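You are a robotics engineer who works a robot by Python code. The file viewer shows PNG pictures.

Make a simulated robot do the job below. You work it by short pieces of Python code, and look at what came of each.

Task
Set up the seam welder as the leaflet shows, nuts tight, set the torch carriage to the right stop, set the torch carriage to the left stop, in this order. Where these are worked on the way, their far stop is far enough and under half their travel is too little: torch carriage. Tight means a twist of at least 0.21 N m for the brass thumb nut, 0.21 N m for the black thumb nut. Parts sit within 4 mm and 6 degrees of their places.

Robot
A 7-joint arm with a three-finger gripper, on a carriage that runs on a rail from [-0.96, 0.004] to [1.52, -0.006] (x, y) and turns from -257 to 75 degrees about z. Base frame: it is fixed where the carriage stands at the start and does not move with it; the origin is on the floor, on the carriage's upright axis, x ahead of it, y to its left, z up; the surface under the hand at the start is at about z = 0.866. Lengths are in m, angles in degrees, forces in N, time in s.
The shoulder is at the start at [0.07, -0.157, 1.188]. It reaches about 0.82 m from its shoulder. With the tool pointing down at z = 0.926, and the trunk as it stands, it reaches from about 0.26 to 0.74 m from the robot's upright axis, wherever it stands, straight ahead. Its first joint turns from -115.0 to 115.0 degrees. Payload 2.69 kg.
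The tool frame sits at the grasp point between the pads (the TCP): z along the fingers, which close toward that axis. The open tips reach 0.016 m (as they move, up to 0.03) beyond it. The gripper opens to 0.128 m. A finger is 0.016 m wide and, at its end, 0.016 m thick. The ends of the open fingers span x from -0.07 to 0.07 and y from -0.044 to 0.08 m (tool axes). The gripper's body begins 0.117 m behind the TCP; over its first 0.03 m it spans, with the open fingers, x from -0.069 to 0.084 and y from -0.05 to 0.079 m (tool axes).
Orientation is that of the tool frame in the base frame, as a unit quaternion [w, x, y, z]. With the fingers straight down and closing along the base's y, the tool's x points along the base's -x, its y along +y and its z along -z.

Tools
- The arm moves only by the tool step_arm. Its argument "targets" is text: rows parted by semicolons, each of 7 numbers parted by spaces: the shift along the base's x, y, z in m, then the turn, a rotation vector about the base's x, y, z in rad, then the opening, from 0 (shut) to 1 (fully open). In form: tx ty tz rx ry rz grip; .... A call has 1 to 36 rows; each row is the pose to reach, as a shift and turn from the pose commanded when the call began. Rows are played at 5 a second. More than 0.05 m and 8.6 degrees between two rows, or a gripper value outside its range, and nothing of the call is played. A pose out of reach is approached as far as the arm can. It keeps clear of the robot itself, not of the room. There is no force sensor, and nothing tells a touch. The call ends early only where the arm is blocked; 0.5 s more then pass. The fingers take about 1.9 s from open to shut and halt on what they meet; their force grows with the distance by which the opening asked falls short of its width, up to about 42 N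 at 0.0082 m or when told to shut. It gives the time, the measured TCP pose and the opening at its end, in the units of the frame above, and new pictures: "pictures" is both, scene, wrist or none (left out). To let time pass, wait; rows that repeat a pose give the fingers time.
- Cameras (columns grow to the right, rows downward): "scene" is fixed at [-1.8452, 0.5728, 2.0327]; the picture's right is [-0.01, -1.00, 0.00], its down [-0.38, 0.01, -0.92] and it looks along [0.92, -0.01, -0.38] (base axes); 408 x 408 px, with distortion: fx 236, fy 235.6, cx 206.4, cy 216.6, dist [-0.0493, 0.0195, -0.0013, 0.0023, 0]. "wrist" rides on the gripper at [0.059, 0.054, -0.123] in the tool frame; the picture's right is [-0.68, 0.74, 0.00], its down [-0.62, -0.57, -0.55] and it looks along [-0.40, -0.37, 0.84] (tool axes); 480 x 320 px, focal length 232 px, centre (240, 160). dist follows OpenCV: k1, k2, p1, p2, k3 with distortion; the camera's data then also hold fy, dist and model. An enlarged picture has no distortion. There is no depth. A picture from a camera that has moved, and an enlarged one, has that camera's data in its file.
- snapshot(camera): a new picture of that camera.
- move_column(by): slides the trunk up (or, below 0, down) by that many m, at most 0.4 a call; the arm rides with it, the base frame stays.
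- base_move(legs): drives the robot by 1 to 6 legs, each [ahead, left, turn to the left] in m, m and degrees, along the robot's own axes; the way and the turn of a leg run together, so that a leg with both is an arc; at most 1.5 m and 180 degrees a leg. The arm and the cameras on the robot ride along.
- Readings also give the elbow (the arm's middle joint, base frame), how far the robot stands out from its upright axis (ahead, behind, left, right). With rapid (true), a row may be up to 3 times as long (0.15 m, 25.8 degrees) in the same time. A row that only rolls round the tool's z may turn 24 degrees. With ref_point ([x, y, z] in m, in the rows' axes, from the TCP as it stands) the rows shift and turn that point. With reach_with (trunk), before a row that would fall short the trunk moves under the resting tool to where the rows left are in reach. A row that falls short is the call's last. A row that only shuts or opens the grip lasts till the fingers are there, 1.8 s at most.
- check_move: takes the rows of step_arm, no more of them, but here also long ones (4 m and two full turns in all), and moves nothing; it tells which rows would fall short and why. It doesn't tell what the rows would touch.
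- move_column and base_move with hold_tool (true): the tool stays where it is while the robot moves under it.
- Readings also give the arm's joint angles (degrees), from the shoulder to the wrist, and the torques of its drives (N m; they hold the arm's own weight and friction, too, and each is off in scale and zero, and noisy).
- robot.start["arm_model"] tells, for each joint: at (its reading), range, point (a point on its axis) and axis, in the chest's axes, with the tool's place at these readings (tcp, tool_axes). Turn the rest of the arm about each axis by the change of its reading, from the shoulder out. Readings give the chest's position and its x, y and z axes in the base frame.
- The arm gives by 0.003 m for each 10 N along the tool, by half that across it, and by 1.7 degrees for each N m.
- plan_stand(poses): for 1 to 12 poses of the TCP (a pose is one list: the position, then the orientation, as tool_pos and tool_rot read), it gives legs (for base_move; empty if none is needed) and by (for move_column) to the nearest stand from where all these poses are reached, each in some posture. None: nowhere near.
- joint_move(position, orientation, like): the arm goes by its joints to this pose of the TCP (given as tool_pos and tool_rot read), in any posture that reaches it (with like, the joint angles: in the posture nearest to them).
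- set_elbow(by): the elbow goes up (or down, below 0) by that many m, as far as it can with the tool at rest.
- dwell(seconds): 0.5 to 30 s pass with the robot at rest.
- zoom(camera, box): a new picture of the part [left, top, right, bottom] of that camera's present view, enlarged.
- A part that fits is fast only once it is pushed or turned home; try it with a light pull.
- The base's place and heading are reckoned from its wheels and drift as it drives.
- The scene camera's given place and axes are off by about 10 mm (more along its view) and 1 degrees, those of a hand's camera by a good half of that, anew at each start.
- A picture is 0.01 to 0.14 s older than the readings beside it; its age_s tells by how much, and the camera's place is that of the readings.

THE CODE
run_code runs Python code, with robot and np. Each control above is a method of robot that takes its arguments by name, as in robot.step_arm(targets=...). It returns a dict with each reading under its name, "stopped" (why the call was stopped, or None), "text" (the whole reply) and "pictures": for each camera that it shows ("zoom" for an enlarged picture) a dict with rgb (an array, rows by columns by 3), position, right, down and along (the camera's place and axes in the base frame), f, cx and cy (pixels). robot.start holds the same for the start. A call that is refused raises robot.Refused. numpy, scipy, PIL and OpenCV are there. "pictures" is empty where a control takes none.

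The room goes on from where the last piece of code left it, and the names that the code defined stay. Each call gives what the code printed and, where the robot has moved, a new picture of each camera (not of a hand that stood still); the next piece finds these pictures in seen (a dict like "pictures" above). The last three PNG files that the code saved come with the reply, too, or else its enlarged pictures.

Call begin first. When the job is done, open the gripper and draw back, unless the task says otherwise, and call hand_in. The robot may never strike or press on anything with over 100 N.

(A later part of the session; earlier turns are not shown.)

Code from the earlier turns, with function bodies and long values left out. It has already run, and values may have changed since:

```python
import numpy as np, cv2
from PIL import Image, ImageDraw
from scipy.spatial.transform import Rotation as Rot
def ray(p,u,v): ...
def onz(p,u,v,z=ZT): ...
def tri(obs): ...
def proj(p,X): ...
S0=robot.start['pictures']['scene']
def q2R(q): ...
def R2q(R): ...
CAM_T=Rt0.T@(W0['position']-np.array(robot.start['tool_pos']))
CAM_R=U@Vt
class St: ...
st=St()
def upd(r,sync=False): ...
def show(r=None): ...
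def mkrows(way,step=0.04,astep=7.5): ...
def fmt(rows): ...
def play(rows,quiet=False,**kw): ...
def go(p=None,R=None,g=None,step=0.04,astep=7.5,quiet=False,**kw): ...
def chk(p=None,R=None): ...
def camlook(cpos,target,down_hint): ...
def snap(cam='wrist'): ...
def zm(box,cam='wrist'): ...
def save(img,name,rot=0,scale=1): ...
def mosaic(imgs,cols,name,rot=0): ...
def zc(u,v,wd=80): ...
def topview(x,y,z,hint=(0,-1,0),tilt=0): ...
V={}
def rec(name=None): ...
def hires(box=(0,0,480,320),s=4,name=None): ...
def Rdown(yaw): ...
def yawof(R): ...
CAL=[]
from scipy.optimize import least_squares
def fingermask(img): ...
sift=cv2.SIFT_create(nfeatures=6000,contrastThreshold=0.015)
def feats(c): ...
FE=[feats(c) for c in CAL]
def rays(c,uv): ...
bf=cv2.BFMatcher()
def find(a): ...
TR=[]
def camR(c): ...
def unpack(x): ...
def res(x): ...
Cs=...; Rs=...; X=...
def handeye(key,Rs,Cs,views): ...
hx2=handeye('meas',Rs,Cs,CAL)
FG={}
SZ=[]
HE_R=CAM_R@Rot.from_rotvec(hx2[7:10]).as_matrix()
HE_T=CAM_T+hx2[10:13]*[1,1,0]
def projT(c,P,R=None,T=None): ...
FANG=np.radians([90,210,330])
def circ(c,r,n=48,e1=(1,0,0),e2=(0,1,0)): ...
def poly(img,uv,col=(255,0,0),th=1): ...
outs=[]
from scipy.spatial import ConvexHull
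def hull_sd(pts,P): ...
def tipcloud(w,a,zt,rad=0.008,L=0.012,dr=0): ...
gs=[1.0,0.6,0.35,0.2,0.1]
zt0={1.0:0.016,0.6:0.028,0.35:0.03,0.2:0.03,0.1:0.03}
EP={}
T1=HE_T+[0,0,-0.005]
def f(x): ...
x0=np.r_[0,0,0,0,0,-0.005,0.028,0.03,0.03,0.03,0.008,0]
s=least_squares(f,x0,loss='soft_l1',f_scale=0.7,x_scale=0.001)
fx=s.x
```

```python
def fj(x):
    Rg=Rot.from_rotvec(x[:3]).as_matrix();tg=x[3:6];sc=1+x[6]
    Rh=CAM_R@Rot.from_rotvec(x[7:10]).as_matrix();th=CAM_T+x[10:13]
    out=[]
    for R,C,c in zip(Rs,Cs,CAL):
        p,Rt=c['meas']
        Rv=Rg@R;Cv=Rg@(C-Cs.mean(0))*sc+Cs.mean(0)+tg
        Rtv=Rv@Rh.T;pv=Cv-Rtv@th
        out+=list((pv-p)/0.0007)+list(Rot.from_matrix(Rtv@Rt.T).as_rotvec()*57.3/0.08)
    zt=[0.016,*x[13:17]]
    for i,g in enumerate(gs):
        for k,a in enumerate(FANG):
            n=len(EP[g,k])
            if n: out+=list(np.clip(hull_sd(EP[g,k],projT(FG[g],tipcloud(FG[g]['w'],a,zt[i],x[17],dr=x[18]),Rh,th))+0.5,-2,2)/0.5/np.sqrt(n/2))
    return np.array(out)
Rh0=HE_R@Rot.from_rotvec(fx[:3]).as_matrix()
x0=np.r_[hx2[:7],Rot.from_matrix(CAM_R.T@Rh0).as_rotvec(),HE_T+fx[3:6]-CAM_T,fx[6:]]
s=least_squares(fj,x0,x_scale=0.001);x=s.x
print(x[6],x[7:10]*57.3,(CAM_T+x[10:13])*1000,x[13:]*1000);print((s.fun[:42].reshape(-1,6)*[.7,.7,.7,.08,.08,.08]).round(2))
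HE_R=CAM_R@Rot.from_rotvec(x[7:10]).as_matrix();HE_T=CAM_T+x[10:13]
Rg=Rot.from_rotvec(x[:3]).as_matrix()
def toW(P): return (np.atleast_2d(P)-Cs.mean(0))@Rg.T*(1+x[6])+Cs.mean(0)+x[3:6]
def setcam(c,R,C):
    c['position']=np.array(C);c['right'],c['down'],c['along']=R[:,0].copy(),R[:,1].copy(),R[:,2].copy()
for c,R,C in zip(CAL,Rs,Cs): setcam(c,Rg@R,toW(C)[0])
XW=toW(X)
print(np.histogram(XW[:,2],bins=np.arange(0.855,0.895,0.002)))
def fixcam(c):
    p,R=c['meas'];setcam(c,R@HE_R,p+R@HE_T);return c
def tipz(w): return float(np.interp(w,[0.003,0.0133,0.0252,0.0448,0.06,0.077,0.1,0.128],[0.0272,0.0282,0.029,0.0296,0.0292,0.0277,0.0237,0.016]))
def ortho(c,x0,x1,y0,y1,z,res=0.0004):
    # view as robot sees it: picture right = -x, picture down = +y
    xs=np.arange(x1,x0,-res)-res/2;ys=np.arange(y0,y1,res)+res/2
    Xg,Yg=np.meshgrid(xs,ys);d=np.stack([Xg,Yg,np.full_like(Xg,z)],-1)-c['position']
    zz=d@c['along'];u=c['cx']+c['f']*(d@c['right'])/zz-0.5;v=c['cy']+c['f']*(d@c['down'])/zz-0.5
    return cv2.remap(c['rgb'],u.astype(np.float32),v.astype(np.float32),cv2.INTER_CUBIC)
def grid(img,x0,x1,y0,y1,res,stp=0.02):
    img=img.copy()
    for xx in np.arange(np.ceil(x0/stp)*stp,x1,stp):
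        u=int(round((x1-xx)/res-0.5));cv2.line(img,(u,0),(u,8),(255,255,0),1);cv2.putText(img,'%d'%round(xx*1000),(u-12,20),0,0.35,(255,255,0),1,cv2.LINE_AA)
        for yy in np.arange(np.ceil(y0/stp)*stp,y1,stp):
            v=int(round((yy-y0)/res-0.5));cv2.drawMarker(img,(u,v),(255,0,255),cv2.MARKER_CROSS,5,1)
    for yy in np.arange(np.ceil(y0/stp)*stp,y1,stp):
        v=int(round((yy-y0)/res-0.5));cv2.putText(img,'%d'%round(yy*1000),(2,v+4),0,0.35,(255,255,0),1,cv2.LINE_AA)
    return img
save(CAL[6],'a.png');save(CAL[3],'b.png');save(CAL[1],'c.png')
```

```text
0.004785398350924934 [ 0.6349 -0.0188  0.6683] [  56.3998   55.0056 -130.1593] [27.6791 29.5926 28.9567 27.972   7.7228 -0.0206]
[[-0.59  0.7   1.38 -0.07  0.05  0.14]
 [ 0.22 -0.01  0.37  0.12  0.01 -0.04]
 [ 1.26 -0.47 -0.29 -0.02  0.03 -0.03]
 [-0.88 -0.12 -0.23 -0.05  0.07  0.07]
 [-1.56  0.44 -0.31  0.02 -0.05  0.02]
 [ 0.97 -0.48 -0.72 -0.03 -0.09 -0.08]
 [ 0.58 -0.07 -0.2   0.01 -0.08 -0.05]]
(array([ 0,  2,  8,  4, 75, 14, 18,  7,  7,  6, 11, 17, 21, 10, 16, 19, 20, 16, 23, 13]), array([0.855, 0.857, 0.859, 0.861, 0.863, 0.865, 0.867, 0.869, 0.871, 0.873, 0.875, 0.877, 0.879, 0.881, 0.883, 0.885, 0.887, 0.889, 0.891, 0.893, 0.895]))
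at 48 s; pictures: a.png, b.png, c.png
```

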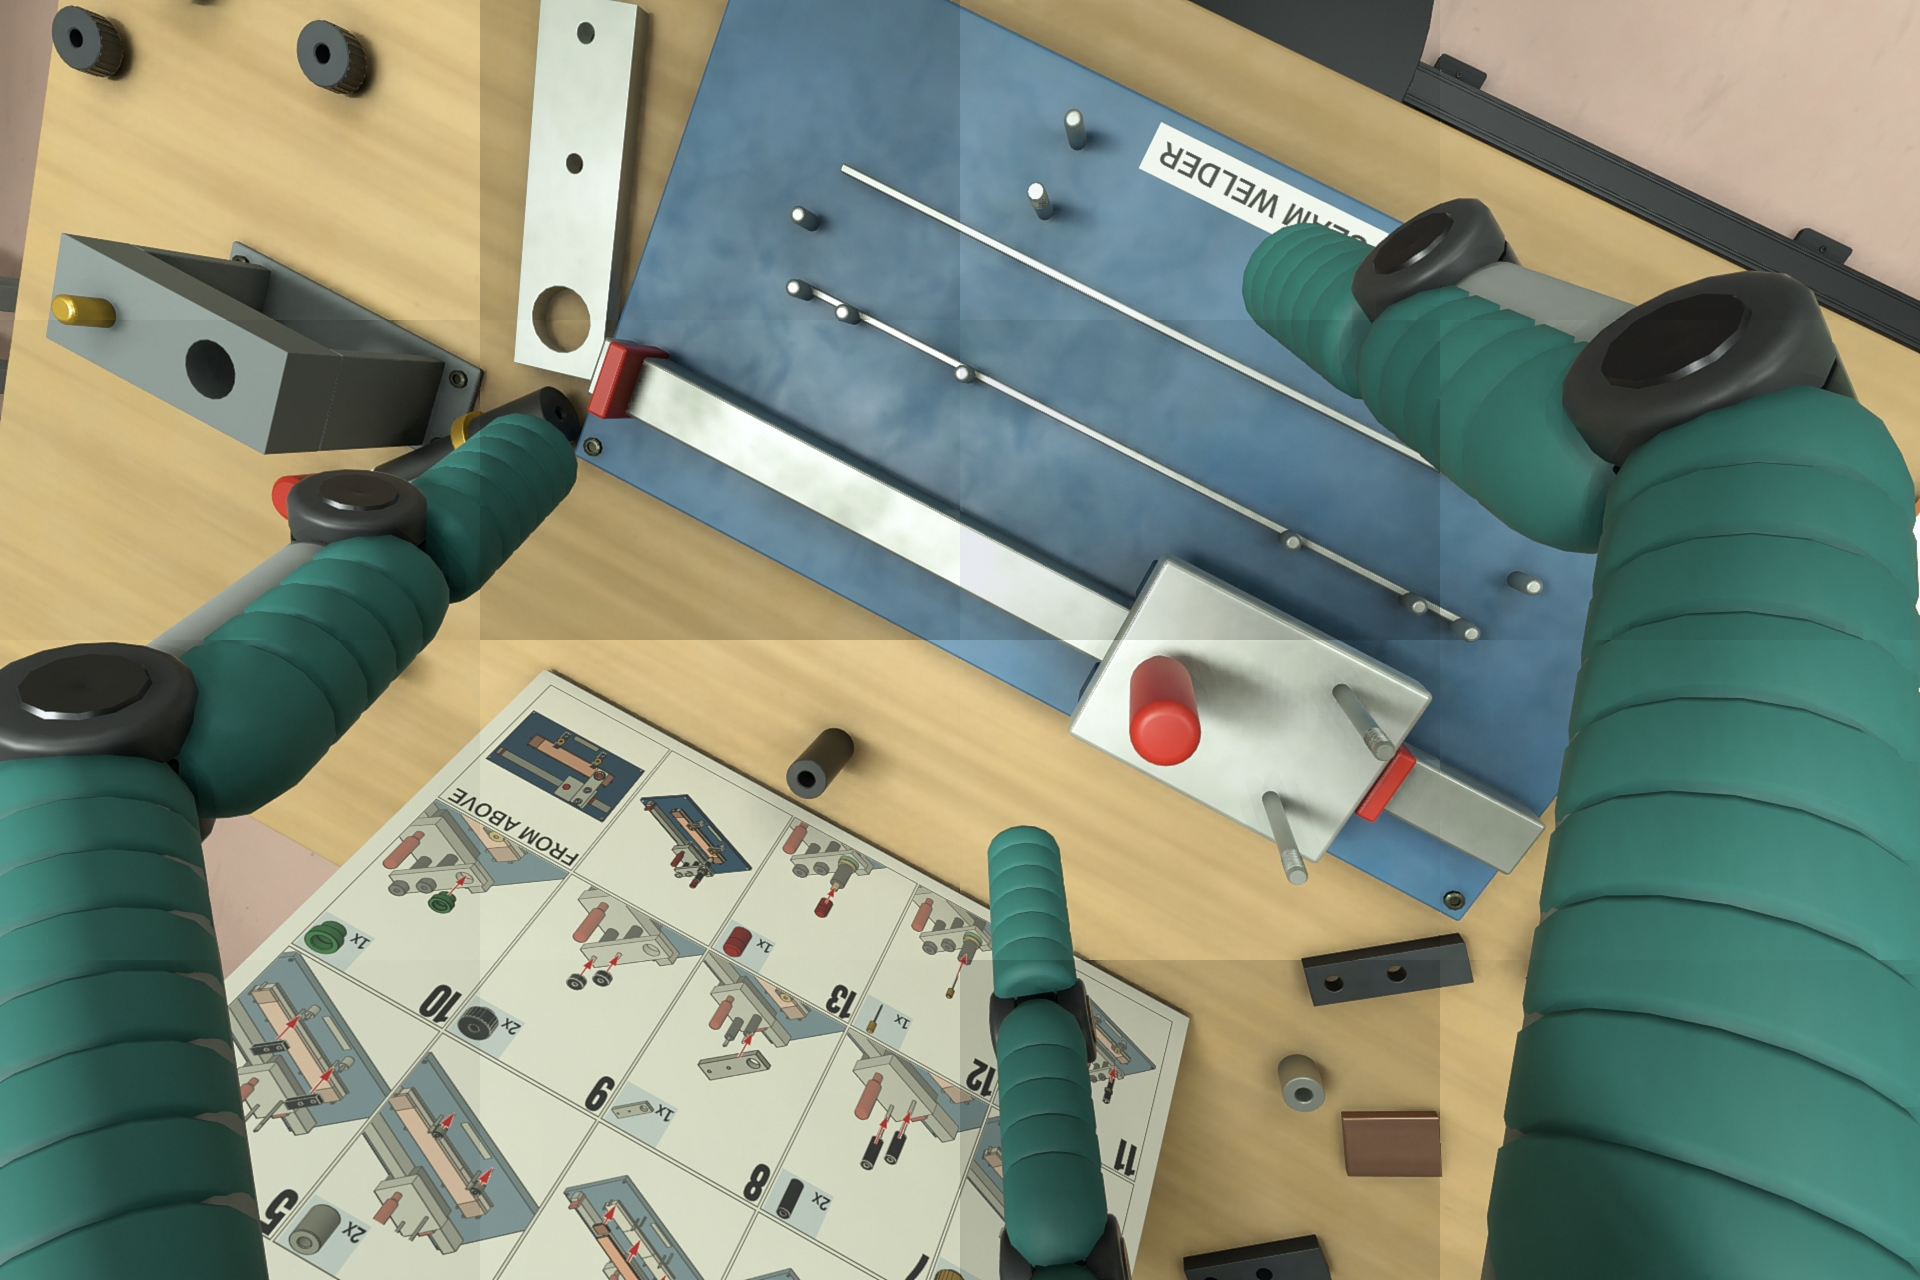

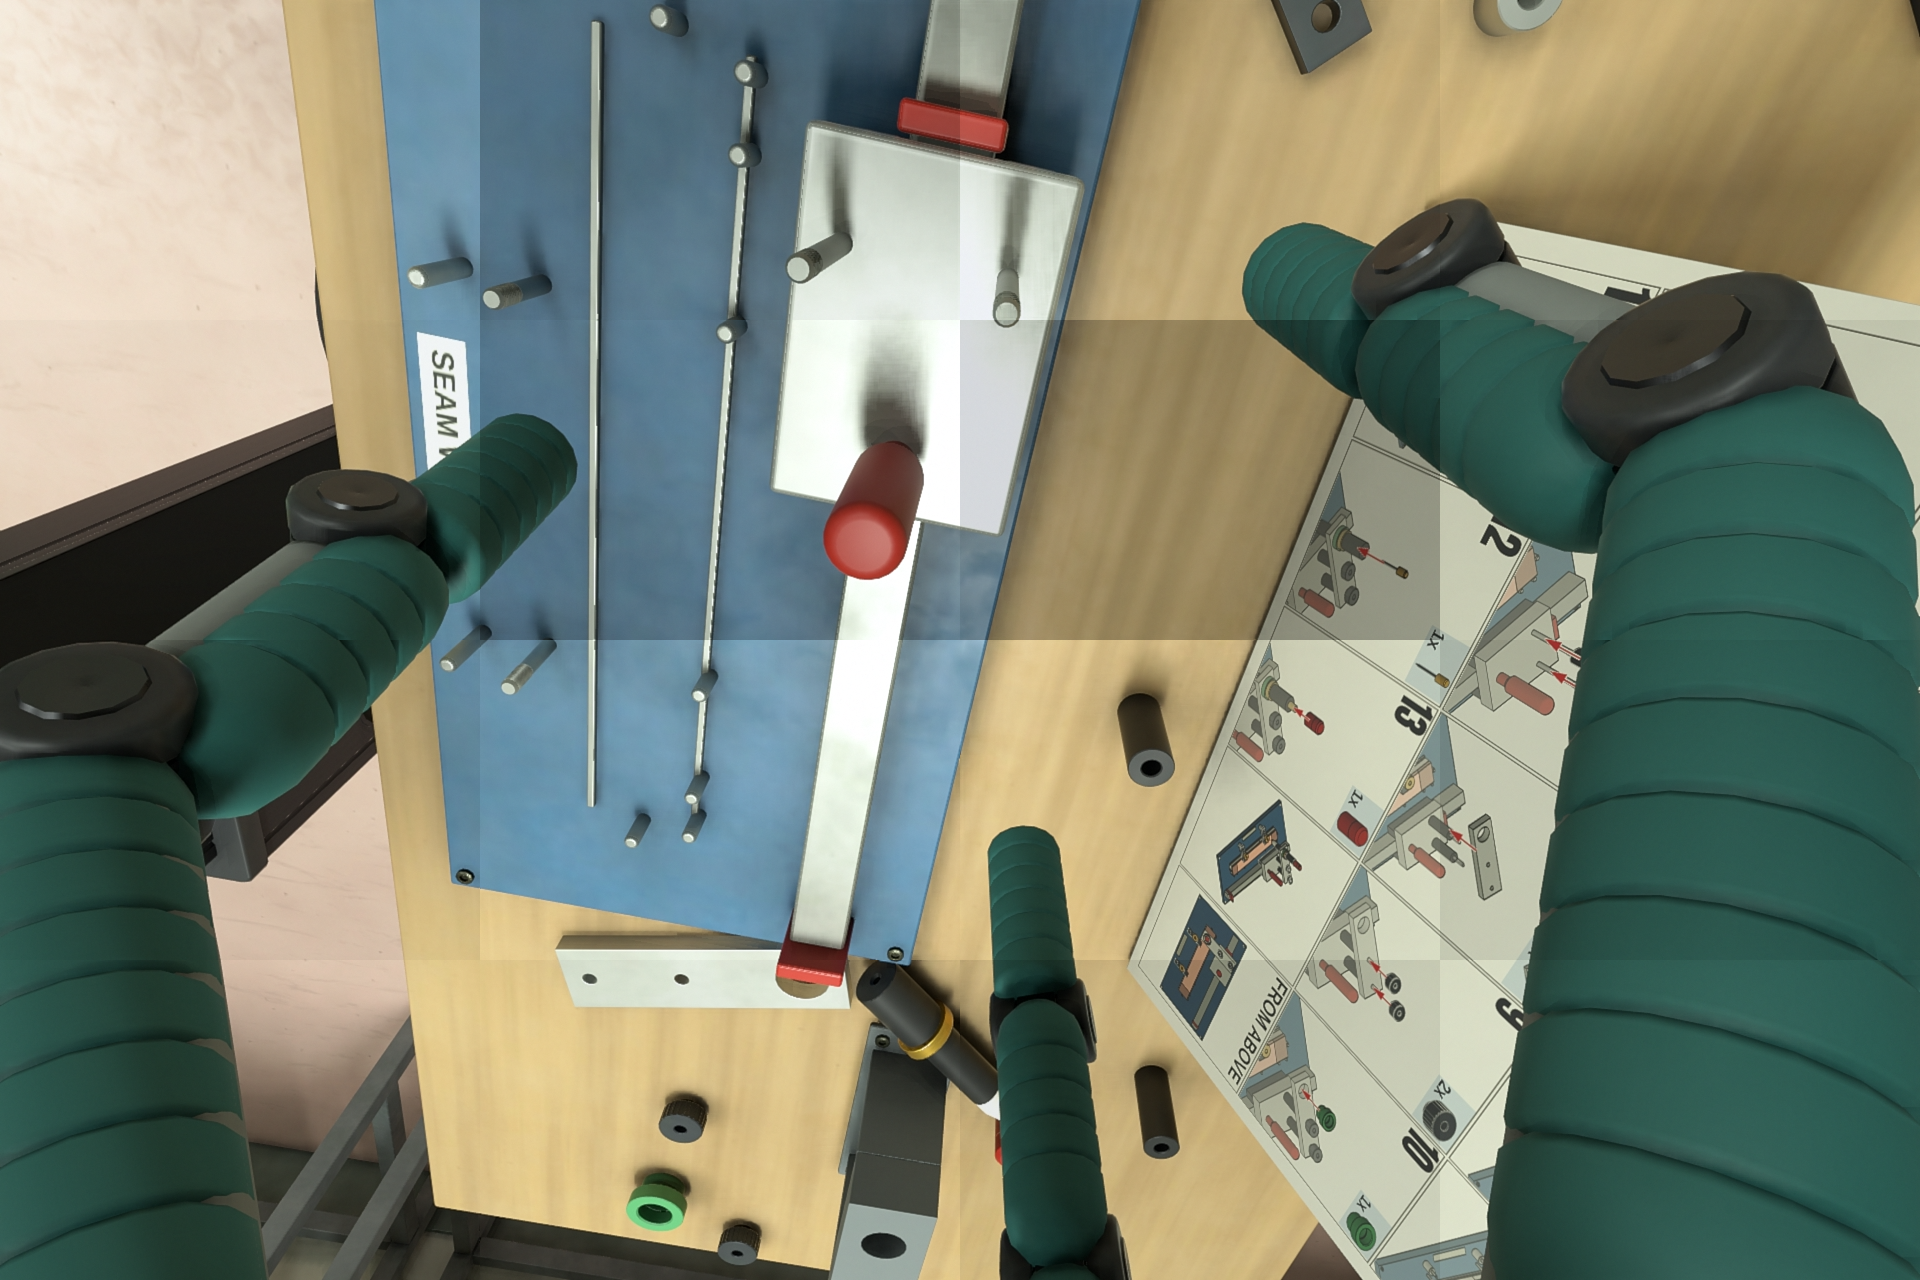

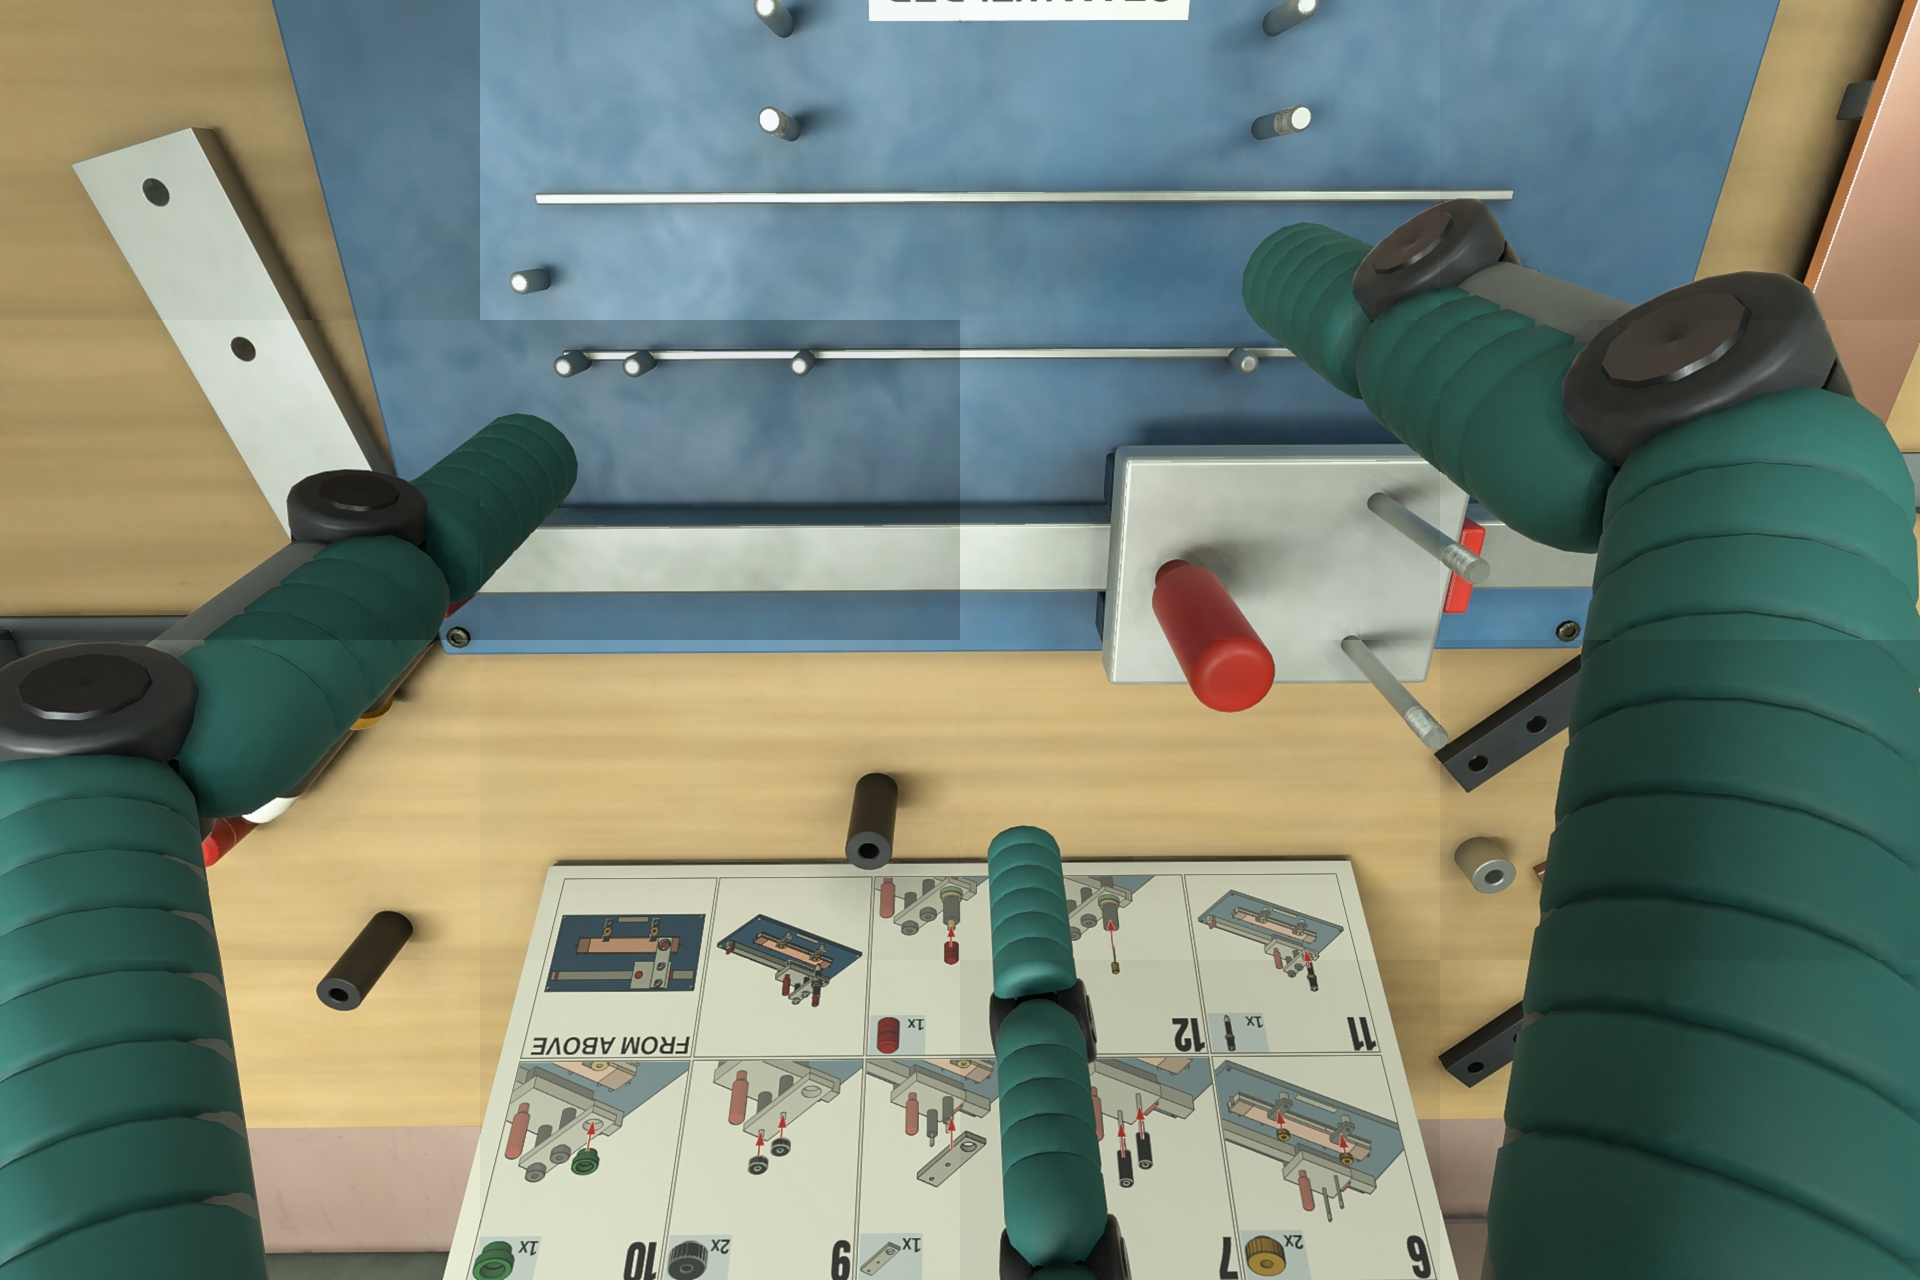

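```python
A_,B_,C_=CAL[6],CAL[3],CAL[1]
O={'studR':[(A_,1036,191),(B_,509,688),(C_,770,119)],'pinR':[(A_,1074,119),(B_,447,664),(C_,765,6)],
'studL':[(B_,492,299),(C_,1301,117)],'pinL':[(B_,416,276),(C_,1307,4)],
'endR':[(A_,799,215),(B_,631,843),(C_,518,283)],'endL':[(A_,1534,586),(B_,659,17)],
'b1':[(A_,794,288),(B_,688,837),(C_,563,367)],'b2':[(A_,843,313),(B_,691,798),(C_,631,367)],'b3':[(A_,963,374),(B_,699,694),(C_,799,366)],
'b4':[(A_,1293,543),(B_,726,333),(C_,1248,363)],'b5':[(A_,1419,607),(B_,738,154)],'b6':[(A_,1472,634),(B_,745,71)],
'csF':[(A_,1386,751),(B_,799,268),(C_,1478,571)],'csB':[(A_,1298,876),(B_,1006,314),(C_,1436,739)],
'scBR':[(A_,592,446),(B_,895,954),(C_,458,637)],'scBL':[(A_,1454,900),(C_,1568,631)],'handle':[(A_,1165,732),(B_,865,542),(C_,1233,675)],
'railF_R':[(A_,842,168),(B_,591,805),(C_,536,199)],'railF_L':[(B_,597,22),(C_,1512,195)],
'car_FR':[(A_,1165,562),(B_,773,490),(C_,1120,459)],'car_BR':[(A_,1072,731),(B_,1002,532),(C_,1112,682)],'car_BL':[(A_,1314,860),(B_,1081,182),(C_,1426,681)],
'plateBR':[(A_,576,453),(B_,911,964),(C_,441,653)],
'post1':[(A_,806,778),(B_,1151,767),(C_,868,850)],'post2':[(B_,1161,1147),(C_,338,993)],
'armh1':[(A_,586,33),(B_,589,979),(C_,155,191)],'armh2':[(A_,574,163),(B_,681,979),(C_,243,349)],
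'nutK1':[(A_,322,53),(B_,681,1128)],'nutK2':[(A_,76,38),(B_,737,1252)],'standhole':[(A_,210,369),(B_,883,1245)],
'spacer1':[(A_,1303,1094),(C_,1493,877)],'strap1h1':[(A_,1333,984),(C_,1477,763),(B_,1325,17)],'strap1h2':[(A_,1396,973),(C_,1536,724)],
'leafR':[(A_,548,672),(B_,1129,968),(C_,549,865)],'leafL':[(A_,1189,1018),(C_,1353,861)]}
M={}
for k,o in O.items():
    M[k],e=tri(o);print(k,(M[k]*1000).round(1),np.array(e)*1000)
lab=XW[(XW[:,1]>-0.29)&(XW[:,1]<-0.24)&(XW[:,0]>0.05)&(XW[:,0]<0.2)];print(len(lab),np.median(lab,0),lab[:,2].std())
```

```text
studR [  44.5 -304.6  905.7] [0.1 0.2 0.2]
pinR [  44.8 -272.6  897.1] [0.1 0.3 0.3]
studL [ 214.5 -305.4  906.1] [0.2 0.2]
pinL [ 214.9 -273.4  897.6] [0.2 0.2]
endR [ -55.  -354.3  884. ] [0.5 0.1 0.4]
endL [ 313.7 -355.4  882.8] [0.1 0.1]
b1 [ -44.7 -384.   883.5] [0.3 0.3 0.3]
b2 [ -18.9 -384.2  883.2] [0.3 0.3 0.5]
b3 [  44.3 -384.5  882.6] [0.2 0.2 0.4]
b4 [ 214.2 -385.3  882.5] [0.2 0.1 0.2]
b5 [ 277.3 -385.4  882.8] [0.1 0.1]
b6 [ 303.5 -385.6  882.6] [0.1 0.1]
csF [ 259.  -430.6  986.1] [0.2 0.2 0.1]
csB [ 258.3 -488.6  986.5] [0.2 0.1 0.1]
scBR [-121.8 -503.8  865.1] [0.2 0.2 0.2]
scBL [ 377.3 -505.5  866.9] [0. 0.]
handle [ 186.6 -460.3  994.3] [0.3 0.2 0.2]
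railF_R [ -50.4 -326.5  866.4] [0.3 0.3 0.2]
railF_L [ 308.7 -328.2  867.6] [0.1 0.1]
car_FR [ 164.2 -415.2  909.4] [1.2 0.3 1.1]
car_BR [ 165.8 -506.1  909.8] [0.8 0.4 0.5]
car_BL [ 292.1 -506.1  911.7] [1.2 0.4 0.9]
plateBR [-133.6 -514.1  859.2] [1.3 0.4 1.1]
post1 [  60.3 -600.   896.3] [0.2 0.1 0.2]
post2 [-209.7 -685.4  895.9] [0. 0.]
armh1 [-193.8 -322.8  860.2] [0.3 0.1 0.3]
armh2 [-180.5 -379.3  859.8] [0.2 0.4 0.2]
nutK1 [-323.4 -386.6  861.9] [0.2 0.2]
nutK2 [-460.5 -436.1  863.2] [0.5 0.5]
standhole [-256.8 -528.1  952.4] [0.3 0.3]
spacer1 [ 374.5 -642.   869.1] [0.1 0.1]
strap1h1 [ 358.2 -581.   857.9] [0.4 0.2 0.2]
strap1h2 [ 380.7 -558.2  859.1] [0.1 0.1]
leafR [-111.3 -642.2  852.9] [1.6 0.8 1.4]
leafL [ 306.2 -640.   858.3] [0.7 0.7]
69 [ 0.1209 -0.2617  0.8647] 0.0004942020083518779
at 48 s; pictures: none, as the robot has not moved
```

```python
ZT=0.852
for k in ('mid','left','left2','right','rightH','mid2'): fixcam(V[k])
L1,L2=V['left'],V['left2']
def un(u,v): return (480-u/2,320-v/2)
PP={'brass1':((409,233),(620,189)),'brass2':((480,130),(743,128)),'tab1':((474,258),(669,246)),'tile_a':((328,277),(523,188)),'stripA':((502,321),(667,318)),'sp1':((654,265),(862,357))}
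for k,(a,b) in PP.items():
    X_,e=tri([(L1,*un(*a)),(L2,*un(*b))]);print(k,X_,e)
for k,a,z in [('strap2',(657,159),0.859),('tab2',(596,239),0.856),('sp2',(287,335),0.869)]: print(k,onz(L1,*un(*a),z))
for k,a,z in [('tile_b',(400,343),0.864),('tile_c',(347,267),0.864),('stripB',(388,495),0.875)]: print(k,onz(L2,*un(*a),z))
for P_ in ([0.62,-0.72,0.885],[0.43,-0.76,0.885],[-0.21,-0.685,0.9],[-0.46,-0.436,0.885]):
    print(P_,robot.plan_stand(poses=[P_+R2q(Rdown(-47))])['text'])
print(robot.start['arm_model'])
```

```text
brass1 [ 0.6178 -0.5703  0.866 ] [0.0004, 0.0004]
brass2 [ 0.6235 -0.7296  0.8576] [0.0005, 0.0005]
tab1 [ 0.5444 -0.58    0.8533] [0.0001, 0.0001]
tile_a [ 0.6658 -0.4863  0.8694] [0.0004, 0.0004]
stripA [ 0.4811 -0.5287  0.8625] [0.0008, 0.0008]
sp1 [ 0.3773 -0.6398  0.8711] [0.0004, 0.0004]
strap2 [ 0.4246 -0.7668  0.859 ]
tab2 [ 0.4405 -0.6523  0.856 ]
sp2 [ 0.6653 -0.4142  0.869 ]
tile_b [ 0.5757 -0.3086  0.864 ]
tile_c [ 0.6738 -0.294   0.864 ]
stripB [ 0.4602 -0.2509  0.875 ]
[0.62, -0.72, 0.885] legs: None
by: None
[0.43, -0.76, 0.885] legs: None
by: None
[-0.21, -0.685, 0.9] legs: [[-0.2209, 0.0009, 0.0], [0.0, 0.0, -30.0]]
by: 0.0
[-0.46, -0.436, 0.885] legs: [[-0.2959, 0.0012, 0.0]]
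by: 0.0
{'at': [86.45, 21.76, 10.55, 96.51, -25.28, 86.71, -133.48], 'range': [[-112.0, 112.0], [-135.0, 135.0], [-18.0, 155.0], [2.0, 147.0], [-164.0, 164.0], [-164.0, 164.0], [-172.0, 172.0]], 'point': [[0.06, 0.0, -0.1], [0.0697, -0.1567, -0.02], [0.0697, -0.1567, 0.0], [0.0425, -0.2394, 0.2759], [0.017, -0.317, 0.2876], [-0.0303, -0.4609, 0.2411], [-0.0303, -0.4609, 0.1711]], 'axis': [[0.0, 0.0, -1.0], [0.0, 0.0, -1.0], [0.9499, -0.3125, 0.0], [0.9499, -0.3125, 0.0], [-0.2987, -0.9081, -0.2933], [0.6283, -0.5959, -0.5002], [0.0, 0.0001, -1.0]], 'slides': [False, False, False, False, False, False, False], 'tcp': [-0.0303, -0.4609, -0.0389], 'tool_axes': [[-1.0, 0.0, 0.0], [0.0, 1.0, 0.0001], [0.0, 0.0001, -1.0]]}
at 48 s; pictures: scene, wrist
```

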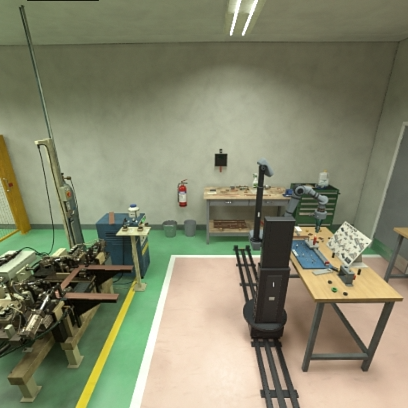

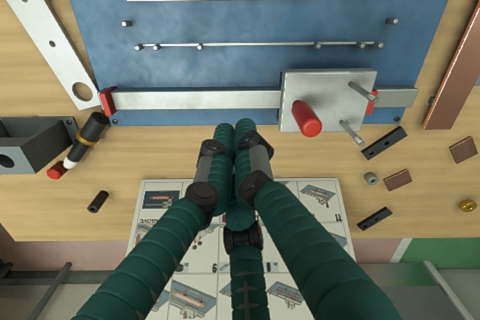

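```python
z=zm([225,170,345,290],'scene');z2=zm([225,250,345,370],'scene')
mosaic([z,z2],2,'a.png')
Z1,Z2=z,z2
im=Image.open('a.png');im.resize((im.width*2,im.height*2),Image.LANCZOS).save('a.png')
print(onz(CAL[6],1200,5,ZT),onz(CAL[6],1800,290,ZT))
```

```text
[ 0.0663 -0.2017  0.852 ] [ 0.3471 -0.2014  0.852 ]
at 48 s; pictures: a.png
```

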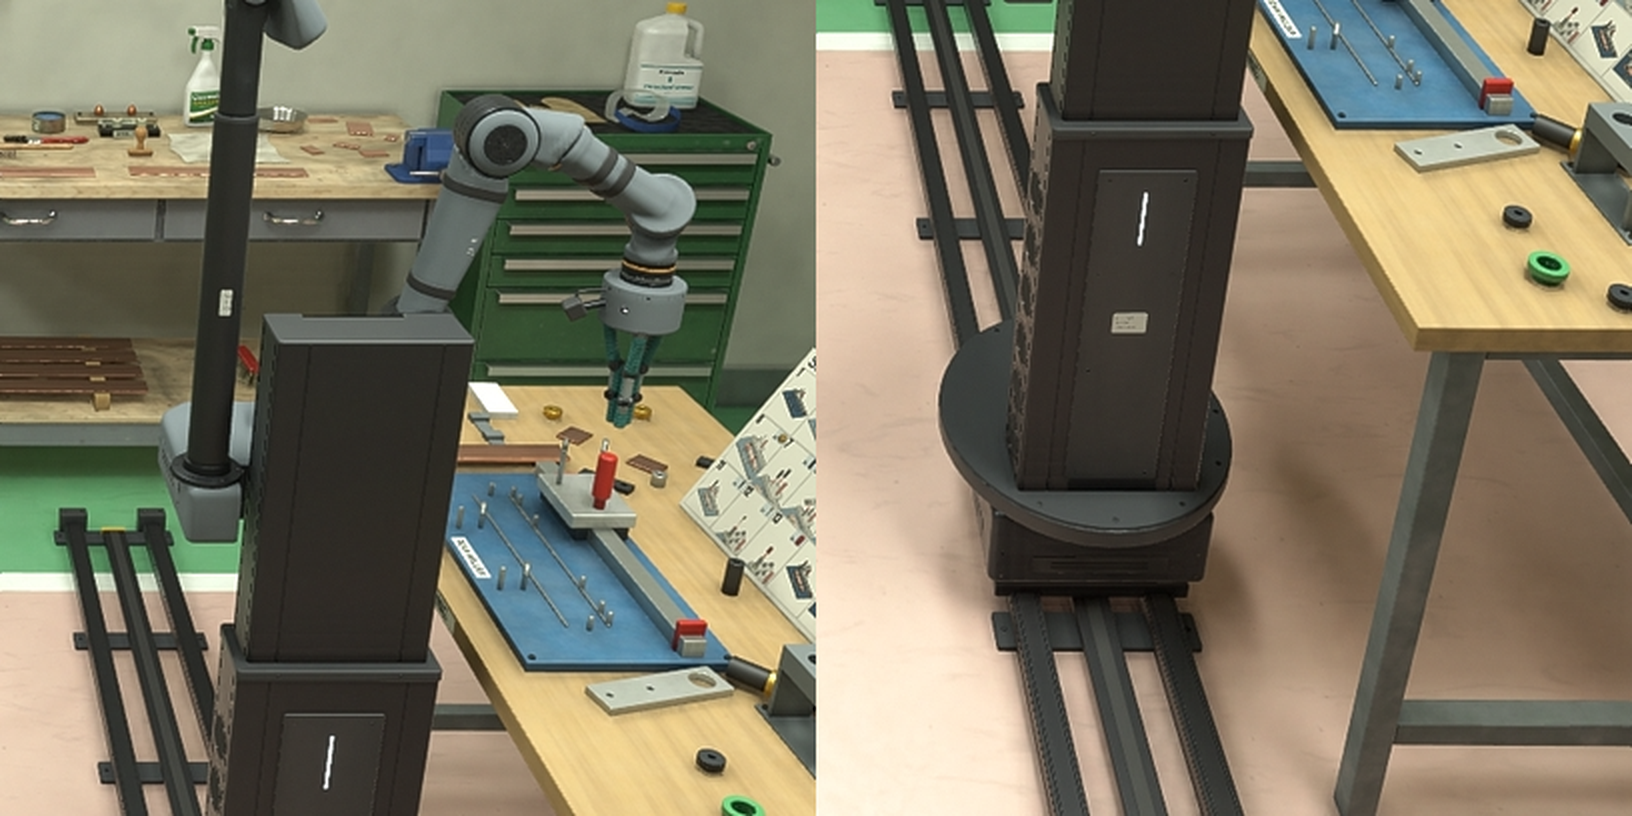

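```python
go([0.35,-0.45,1.13],Rdown(-47.5),1.0)
r=robot.base_move(legs=[[0.2,0,0]],hold_tool=True);upd(r);print(r['text'])
r=robot.base_move(legs=[[0,0,-45]],hold_tool=True);upd(r);print(r['text'])
```

```text
t 50.1 pos [0.3477, -0.4491, 1.1306] err [-0.0023  0.0009  0.0006] [ 0.3  0.  -0. ] w 0.128 q [46.8, 14.8, 24.1, 85.7, -24.0, 83.4, -38.1] stop None
time: 54.5
tool_pos: [0.3474, -0.4492, 1.1308]
tool_rot: [0.001, 0.402, 0.915, 0.001]
gripper_width: 0.128
joint angles: [62.4, 25.0, 10.3, 106.5, -20.7, 74.5, -60.7]
joint torques: [0.2, 0.37, -9.34, -5.36, 0.06, -0.01, 0.05]
elbow: [0.3391, -0.2248, 1.4846]
trunk travel left (down, up): [-0.825, 0.165]
robot x, y, heading: [0.1972, -0.0005, -0.0]
stands out: [1.532, 1.369, 0.221, 0.536]
chest position: [0.1985, -0.0, 1.2081]
chest axes: [[1.0, 0.0015, 0.0001], [-0.0015, 1.0, 0.0], [-0.0001, 0.0, 1.0]]
time: 61.3
tool_pos: [0.3461, -0.4487, 1.1313]
tool_rot: [0.003, 0.403, 0.915, 0.002]
gripper_width: 0.128
joint angles: [25.9, 7.4, 1.4, 117.9, -19.5, 71.4, -50.8]
joint torques: [0.26, 0.47, -7.2, -5.45, 0.07, -0.08, 0.03]
elbow: [0.3021, -0.2344, 1.4938]
trunk travel left (down, up): [-0.825, 0.165]
robot x, y, heading: [0.2016, 0.0003, -45.2]
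stands out: [1.172, 1.056, 1.166, 1.051]
chest position: [0.1984, 0.0001, 1.2081]
chest axes: [[0.7063, -0.7079, 0.0002], [0.7079, 0.7063, -0.0001], [-0.0001, 0.0002, 1.0]]
at 61 s; pictures: scene, wrist
```

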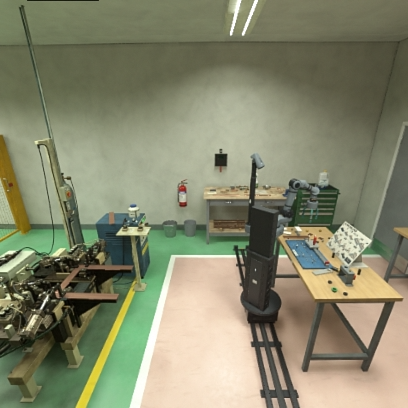

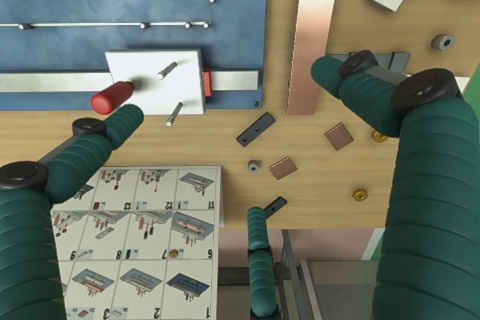

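```python
r=robot.base_move(legs=[[0,0,-44.8]],hold_tool=True);upd(r);print(r['text'])
r=robot.base_move(legs=[[0,0.25,0]],hold_tool=True);upd(r,True);print(r['text'])
z=zm([225,150,345,270],'scene');save(z,'a.png',0,2)
```

```text
time: 68.2
tool_pos: [0.3458, -0.4492, 1.1311]
tool_rot: [-0.001, 0.405, 0.914, 0.001]
gripper_width: 0.128
joint angles: [-12.9, -12.3, 1.0, 118.4, -19.7, 71.3, -36.7]
joint torques: [-0.09, 0.17, -7.16, -5.24, 0.03, 0.04, 0.08]
elbow: [0.2496, -0.2498, 1.493]
trunk travel left (down, up): [-0.825, 0.165]
robot x, y, heading: [0.2045, -0.0038, -89.9]
stands out: [0.536, 0.218, 1.532, 1.369]
chest position: [0.1986, -0.0001, 1.2081]
chest axes: [[0.0002, -1.0, 0.0], [1.0, 0.0002, -0.0001], [0.0001, 0.0, 1.0]]
time: 73.6
tool_pos: [0.3423, -0.4496, 1.1305]
tool_rot: [0.001, 0.405, 0.914, 0.001]
gripper_width: 0.128
joint angles: [20.1, -8.3, -1.8, 121.7, -19.5, 70.9, -73.5]
joint torques: [-0.27, 0.37, -6.84, -5.0, 0.09, -0.12, 0.19]
elbow: [0.3862, -0.236, 1.4966]
trunk travel left (down, up): [-0.825, 0.165]
robot x, y, heading: [0.4472, -0.0049, -89.8]
stands out: [0.535, 0.219, 1.287, 1.615]
chest position: [0.4456, -0.0018, 1.2073]
chest axes: [[0.0032, -1.0, 0.0], [1.0, 0.0032, -0.0001], [0.0001, 0.0, 1.0]]
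at 74 s; pictures: scene, wrist, a.png
```

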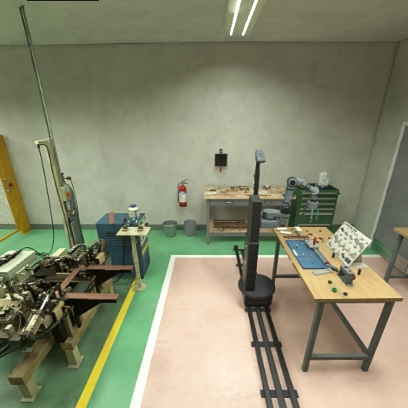

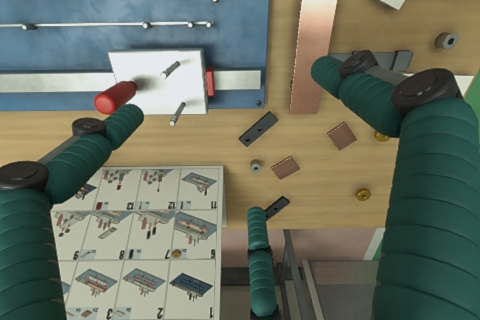

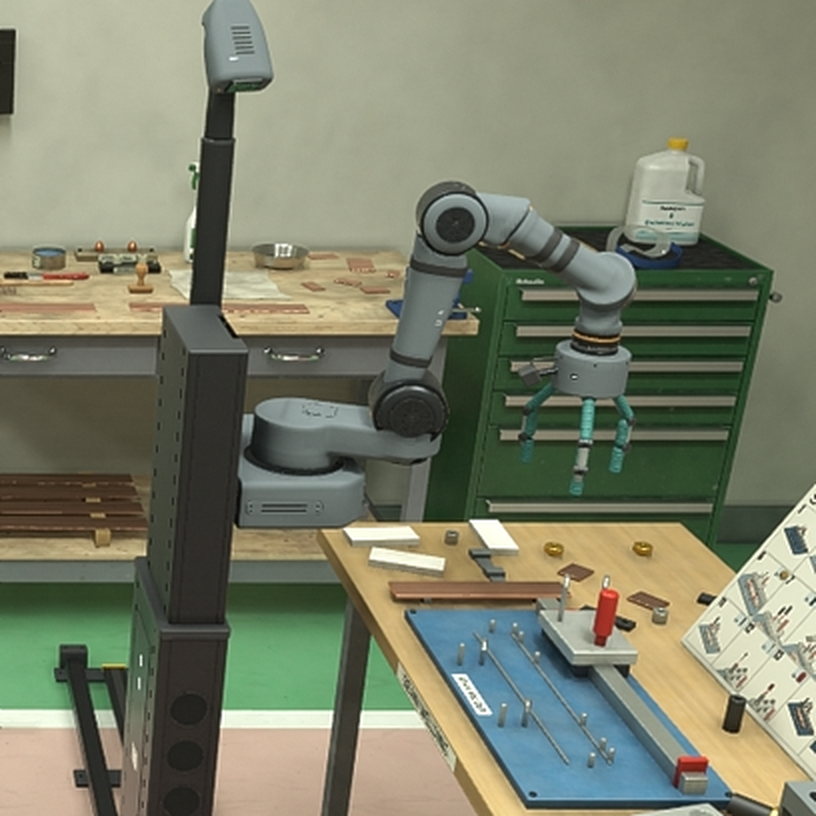

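```python
MAPX=[];MAPD=[]
for k,t in enumerate(TR):
    for i,a in t: MAPX.append(XW[k]);MAPD.append(FE[i][1][a])
MAPX=np.array(MAPX);MAPD=np.array(MAPD);MAPI=np.concatenate([[k]*len(t) for k,t in enumerate(TR)])
def projN(c,P):
    d=np.atleast_2d(P)-c['position'];z=d@c['along']
    return np.c_[c['cx']+c['f']*(d@c['right'])/z,c['cy']+c['f']*(d@c['down'])/z]
st.Rw=np.eye(3);st.tw=np.zeros(3)
def b2w(p,R=None):
    return st.Rw@p+st.tw if R is None else (st.Rw@p+st.tw,st.Rw@R)
def w2b(p,R): return st.Rw.T@(np.array(p)-st.tw),st.Rw.T@R
def fixcam(c):
    p,R=b2w(*c['meas']);setcam(c,R@HE_R,p+R@HE_T);return c
def toolof(c):
    R=camR(c)@HE_R.T;return c['position']-R@HE_T,R
def feats2(c):
    g=cv2.cvtColor(c['rgb'],cv2.COLOR_RGB2GRAY)
    m=(1-cv2.dilate(cv2.morphologyEx(fingermask(c['rgb']),cv2.MORPH_OPEN,np.ones((7,7))),np.ones((15,15))))*255
    for i in range(480,g.shape[1],480): m[:,i-6:i+6]=0
    for i in range(320,g.shape[0],320): m[i-6:i+6,:]=0
    k,d=sift.detectAndCompute(g,m.astype(np.uint8))
    d=np.sqrt(d/(d.sum(1,keepdims=True)+1e-9))
    return np.array([x.pt for x in k])+0.25,d.astype(np.float32)
def siftloc(c,gate=0.04,verbose=True):
    fixcam(c);uv,d=feats2(c)
    m=bf.knnMatch(d,MAPD,k=8);I=[]
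    for mm in m:
        o=[x for x in mm if MAPI[x.trainIdx]!=MAPI[mm[0].trainIdx]]
        if not o or mm[0].distance<0.8*o[0].distance: I.append((mm[0].queryIdx,mm[0].trainIdx))
    I=np.array(I);U_=uv[I[:,0]];P_=MAPX[I[:,1]]
    ok=np.linalg.norm(projN(c,P_)-U_,axis=1)<gate*c['f'];U_=U_[ok];P_=P_[ok]
    R0_=camR(c);C0_=c['position'].copy()
    def f(x):
        setcam(c,Rot.from_rotvec(x[:3]).as_matrix()@R0_,C0_+x[3:]);return np.r_[(projN(c,P_)-U_).ravel(),x[:3]/0.01,x[3:]/0.01]
    s=least_squares(f,np.zeros(6),loss='soft_l1',f_scale=1,x_scale=0.001)
    s=least_squares(f,s.x,loss='cauchy',f_scale=0.5,x_scale=0.001);r=f(s.x)[:-6].reshape(-1,2)
    n=(np.linalg.norm(r,axis=1)<1).sum()
    p,R=toolof(c);pm,Rm=b2w(*c['meas']);pc,Rc=b2w(*c['cmd'])
    if verbose: print('inl',n,'/',len(r),'vis-meas',((p-pm)*1000).round(2),(Rot.from_matrix(R@Rm.T).as_rotvec()*57.3).round(2),'vis-cmd',((p-pc)*1000).round(2),(Rot.from_matrix(R@Rc.T).as_rotvec()*57.3).round(2))
    return p,R
TL=[]
go([0.15,-0.42,1.10],Rdown(-47.5))
for d in [(0,0,0),(0.001,0,0),(0.001,0,0),(0.001,0,0),(-0.001,0,0),(-0.001,0,0),(-0.001,0,0),(0,0.001,0),(0,0.001,0),(0,-0.001,0),(0,-0.001,0),(0,0,0.001),(0,0,0.001),(0,0,-0.001),(0,0,-0.001),(0,0,0),(0,0,0)]:
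    go(st.p+d,quiet=True);upd(robot.dwell(seconds=0.5))
    c=hires((120,0,360,320),4);print(st.r['time'],np.array(d)*1000,end=' ');TL.append((c['meas'],siftloc(c)))
```

```text
t 75.1 pos [0.1492, -0.4189, 1.1017] err [-0.0008  0.0011  0.0017] [ 0.1 -0.2 -0.3] w 0.128 q [42.3, -3.5, 12.0, 111.6, -18.0, 66.3, -99.1] stop None
76.1 [0 0 0] inl 426 / 470 vis-meas [-0.94 -0.34  0.48] [0.08 0.15 0.05] vis-cmd [-2.24  1.66  1.78] [ 0.14  0.   -0.25]
77.1 [1. 0. 0.] inl 439 / 475 vis-meas [-0.33  0.45  0.54] [0.08 0.14 0.06] vis-cmd [-1.33  1.65  1.84] [ 0.14 -0.01 -0.24]
78.0 [1. 0. 0.] inl 430 / 463 vis-meas [-0.44  1.28  0.15] [0.06 0.14 0.05] vis-cmd [-1.34  0.68  0.65] [ 0.12 -0.01 -0.25]
79.1 [1. 0. 0.] inl 428 / 464 vis-meas [ 0.21 -0.36  0.08] [0.07 0.16 0.05] vis-cmd [-0.29  0.64  0.78] [ 0.13  0.01 -0.25]
80.0 [-1.  0.  0.] inl 434 / 473 vis-meas [-0.24  1.43  0.97] [0.08 0.14 0.03] vis-cmd [-0.44  0.63  0.77] [ 0.14 -0.01 -0.26]
81.0 [-1.  0.  0.] inl 423 / 471 vis-meas [-0.62  0.77  0.25] [0.08 0.15 0.03] vis-cmd [-0.42  0.67  0.75] [ 0.14 -0.   -0.27]
81.8 [-1.  0.  0.] inl 450 / 498 vis-meas [-0.72  0.81  0.22] [0.06 0.15 0.04] vis-cmd [0.58 0.71 0.72] [ 0.12 -0.   -0.25]
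82.8 [0. 1. 0.] inl 441 / 483 vis-meas [-0.79  0.88  0.56] [0.08 0.13 0.04] vis-cmd [-0.49  0.78 -0.24] [ 0.14 -0.02 -0.25]
83.7 [0. 1. 0.] inl 434 / 483 vis-meas [ 0.17 -0.15 -0.25] [0.09 0.14 0.05] vis-cmd [ 0.57  0.75 -0.15] [ 0.14 -0.01 -0.25]
84.7 [ 0. -1.  0.] inl 425 / 465 vis-meas [ 0.71 -0.72 -0.02] [0.09 0.14 0.05] vis-cmd [ 0.51  0.68 -0.22] [ 0.14 -0.01 -0.24]
85.6 [ 0. -1.  0.] inl 418 / 462 vis-meas [ 0.85  0.23 -0.28] [0.07 0.14 0.05] vis-cmd [-0.55  0.73 -0.28] [ 0.13 -0.01 -0.24]
86.7 [0. 0. 1.] inl 433 / 475 vis-meas [-0.65  0.19  0.39] [0.08 0.15 0.04] vis-cmd [-0.45  1.79 -0.21] [ 0.14 -0.   -0.25]
87.7 [0. 0. 1.] inl 441 / 472 vis-meas [ 0.1  -0.51 -0.55] [0.07 0.15 0.04] vis-cmd [-0.4   0.69 -0.35] [ 0.13  0.   -0.26]
88.9 [ 0.  0. -1.] inl 434 / 480 vis-meas [-1.17  0.03  0.24] [0.09 0.15 0.04] vis-cmd [-0.37  1.13  0.14] [ 0.15 -0.   -0.25]
90.0 [ 0.  0. -1.] inl 420 / 460 vis-meas [-0.38  0.06  1.15] [0.07 0.14 0.06] vis-cmd [-0.38  0.26 -0.05] [ 0.13 -0.01 -0.24]
90.7 [0 0 0] inl 429 / 471 vis-meas [-0.25 -0.09  1.15] [0.09 0.15 0.05] vis-cmd [-0.35  0.21  0.05] [ 0.15 -0.   -0.25]
91.5 [0 0 0] inl 423 / 462 vis-meas [-0.3  -0.11  1.29] [0.1  0.14 0.05] vis-cmd [-0.4   0.19  0.09] [ 0.16 -0.01 -0.25]
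at 92 s; pictures: scene, wrist, 505_zoom.png, 506_zoom.png, 507_zoom.png
```

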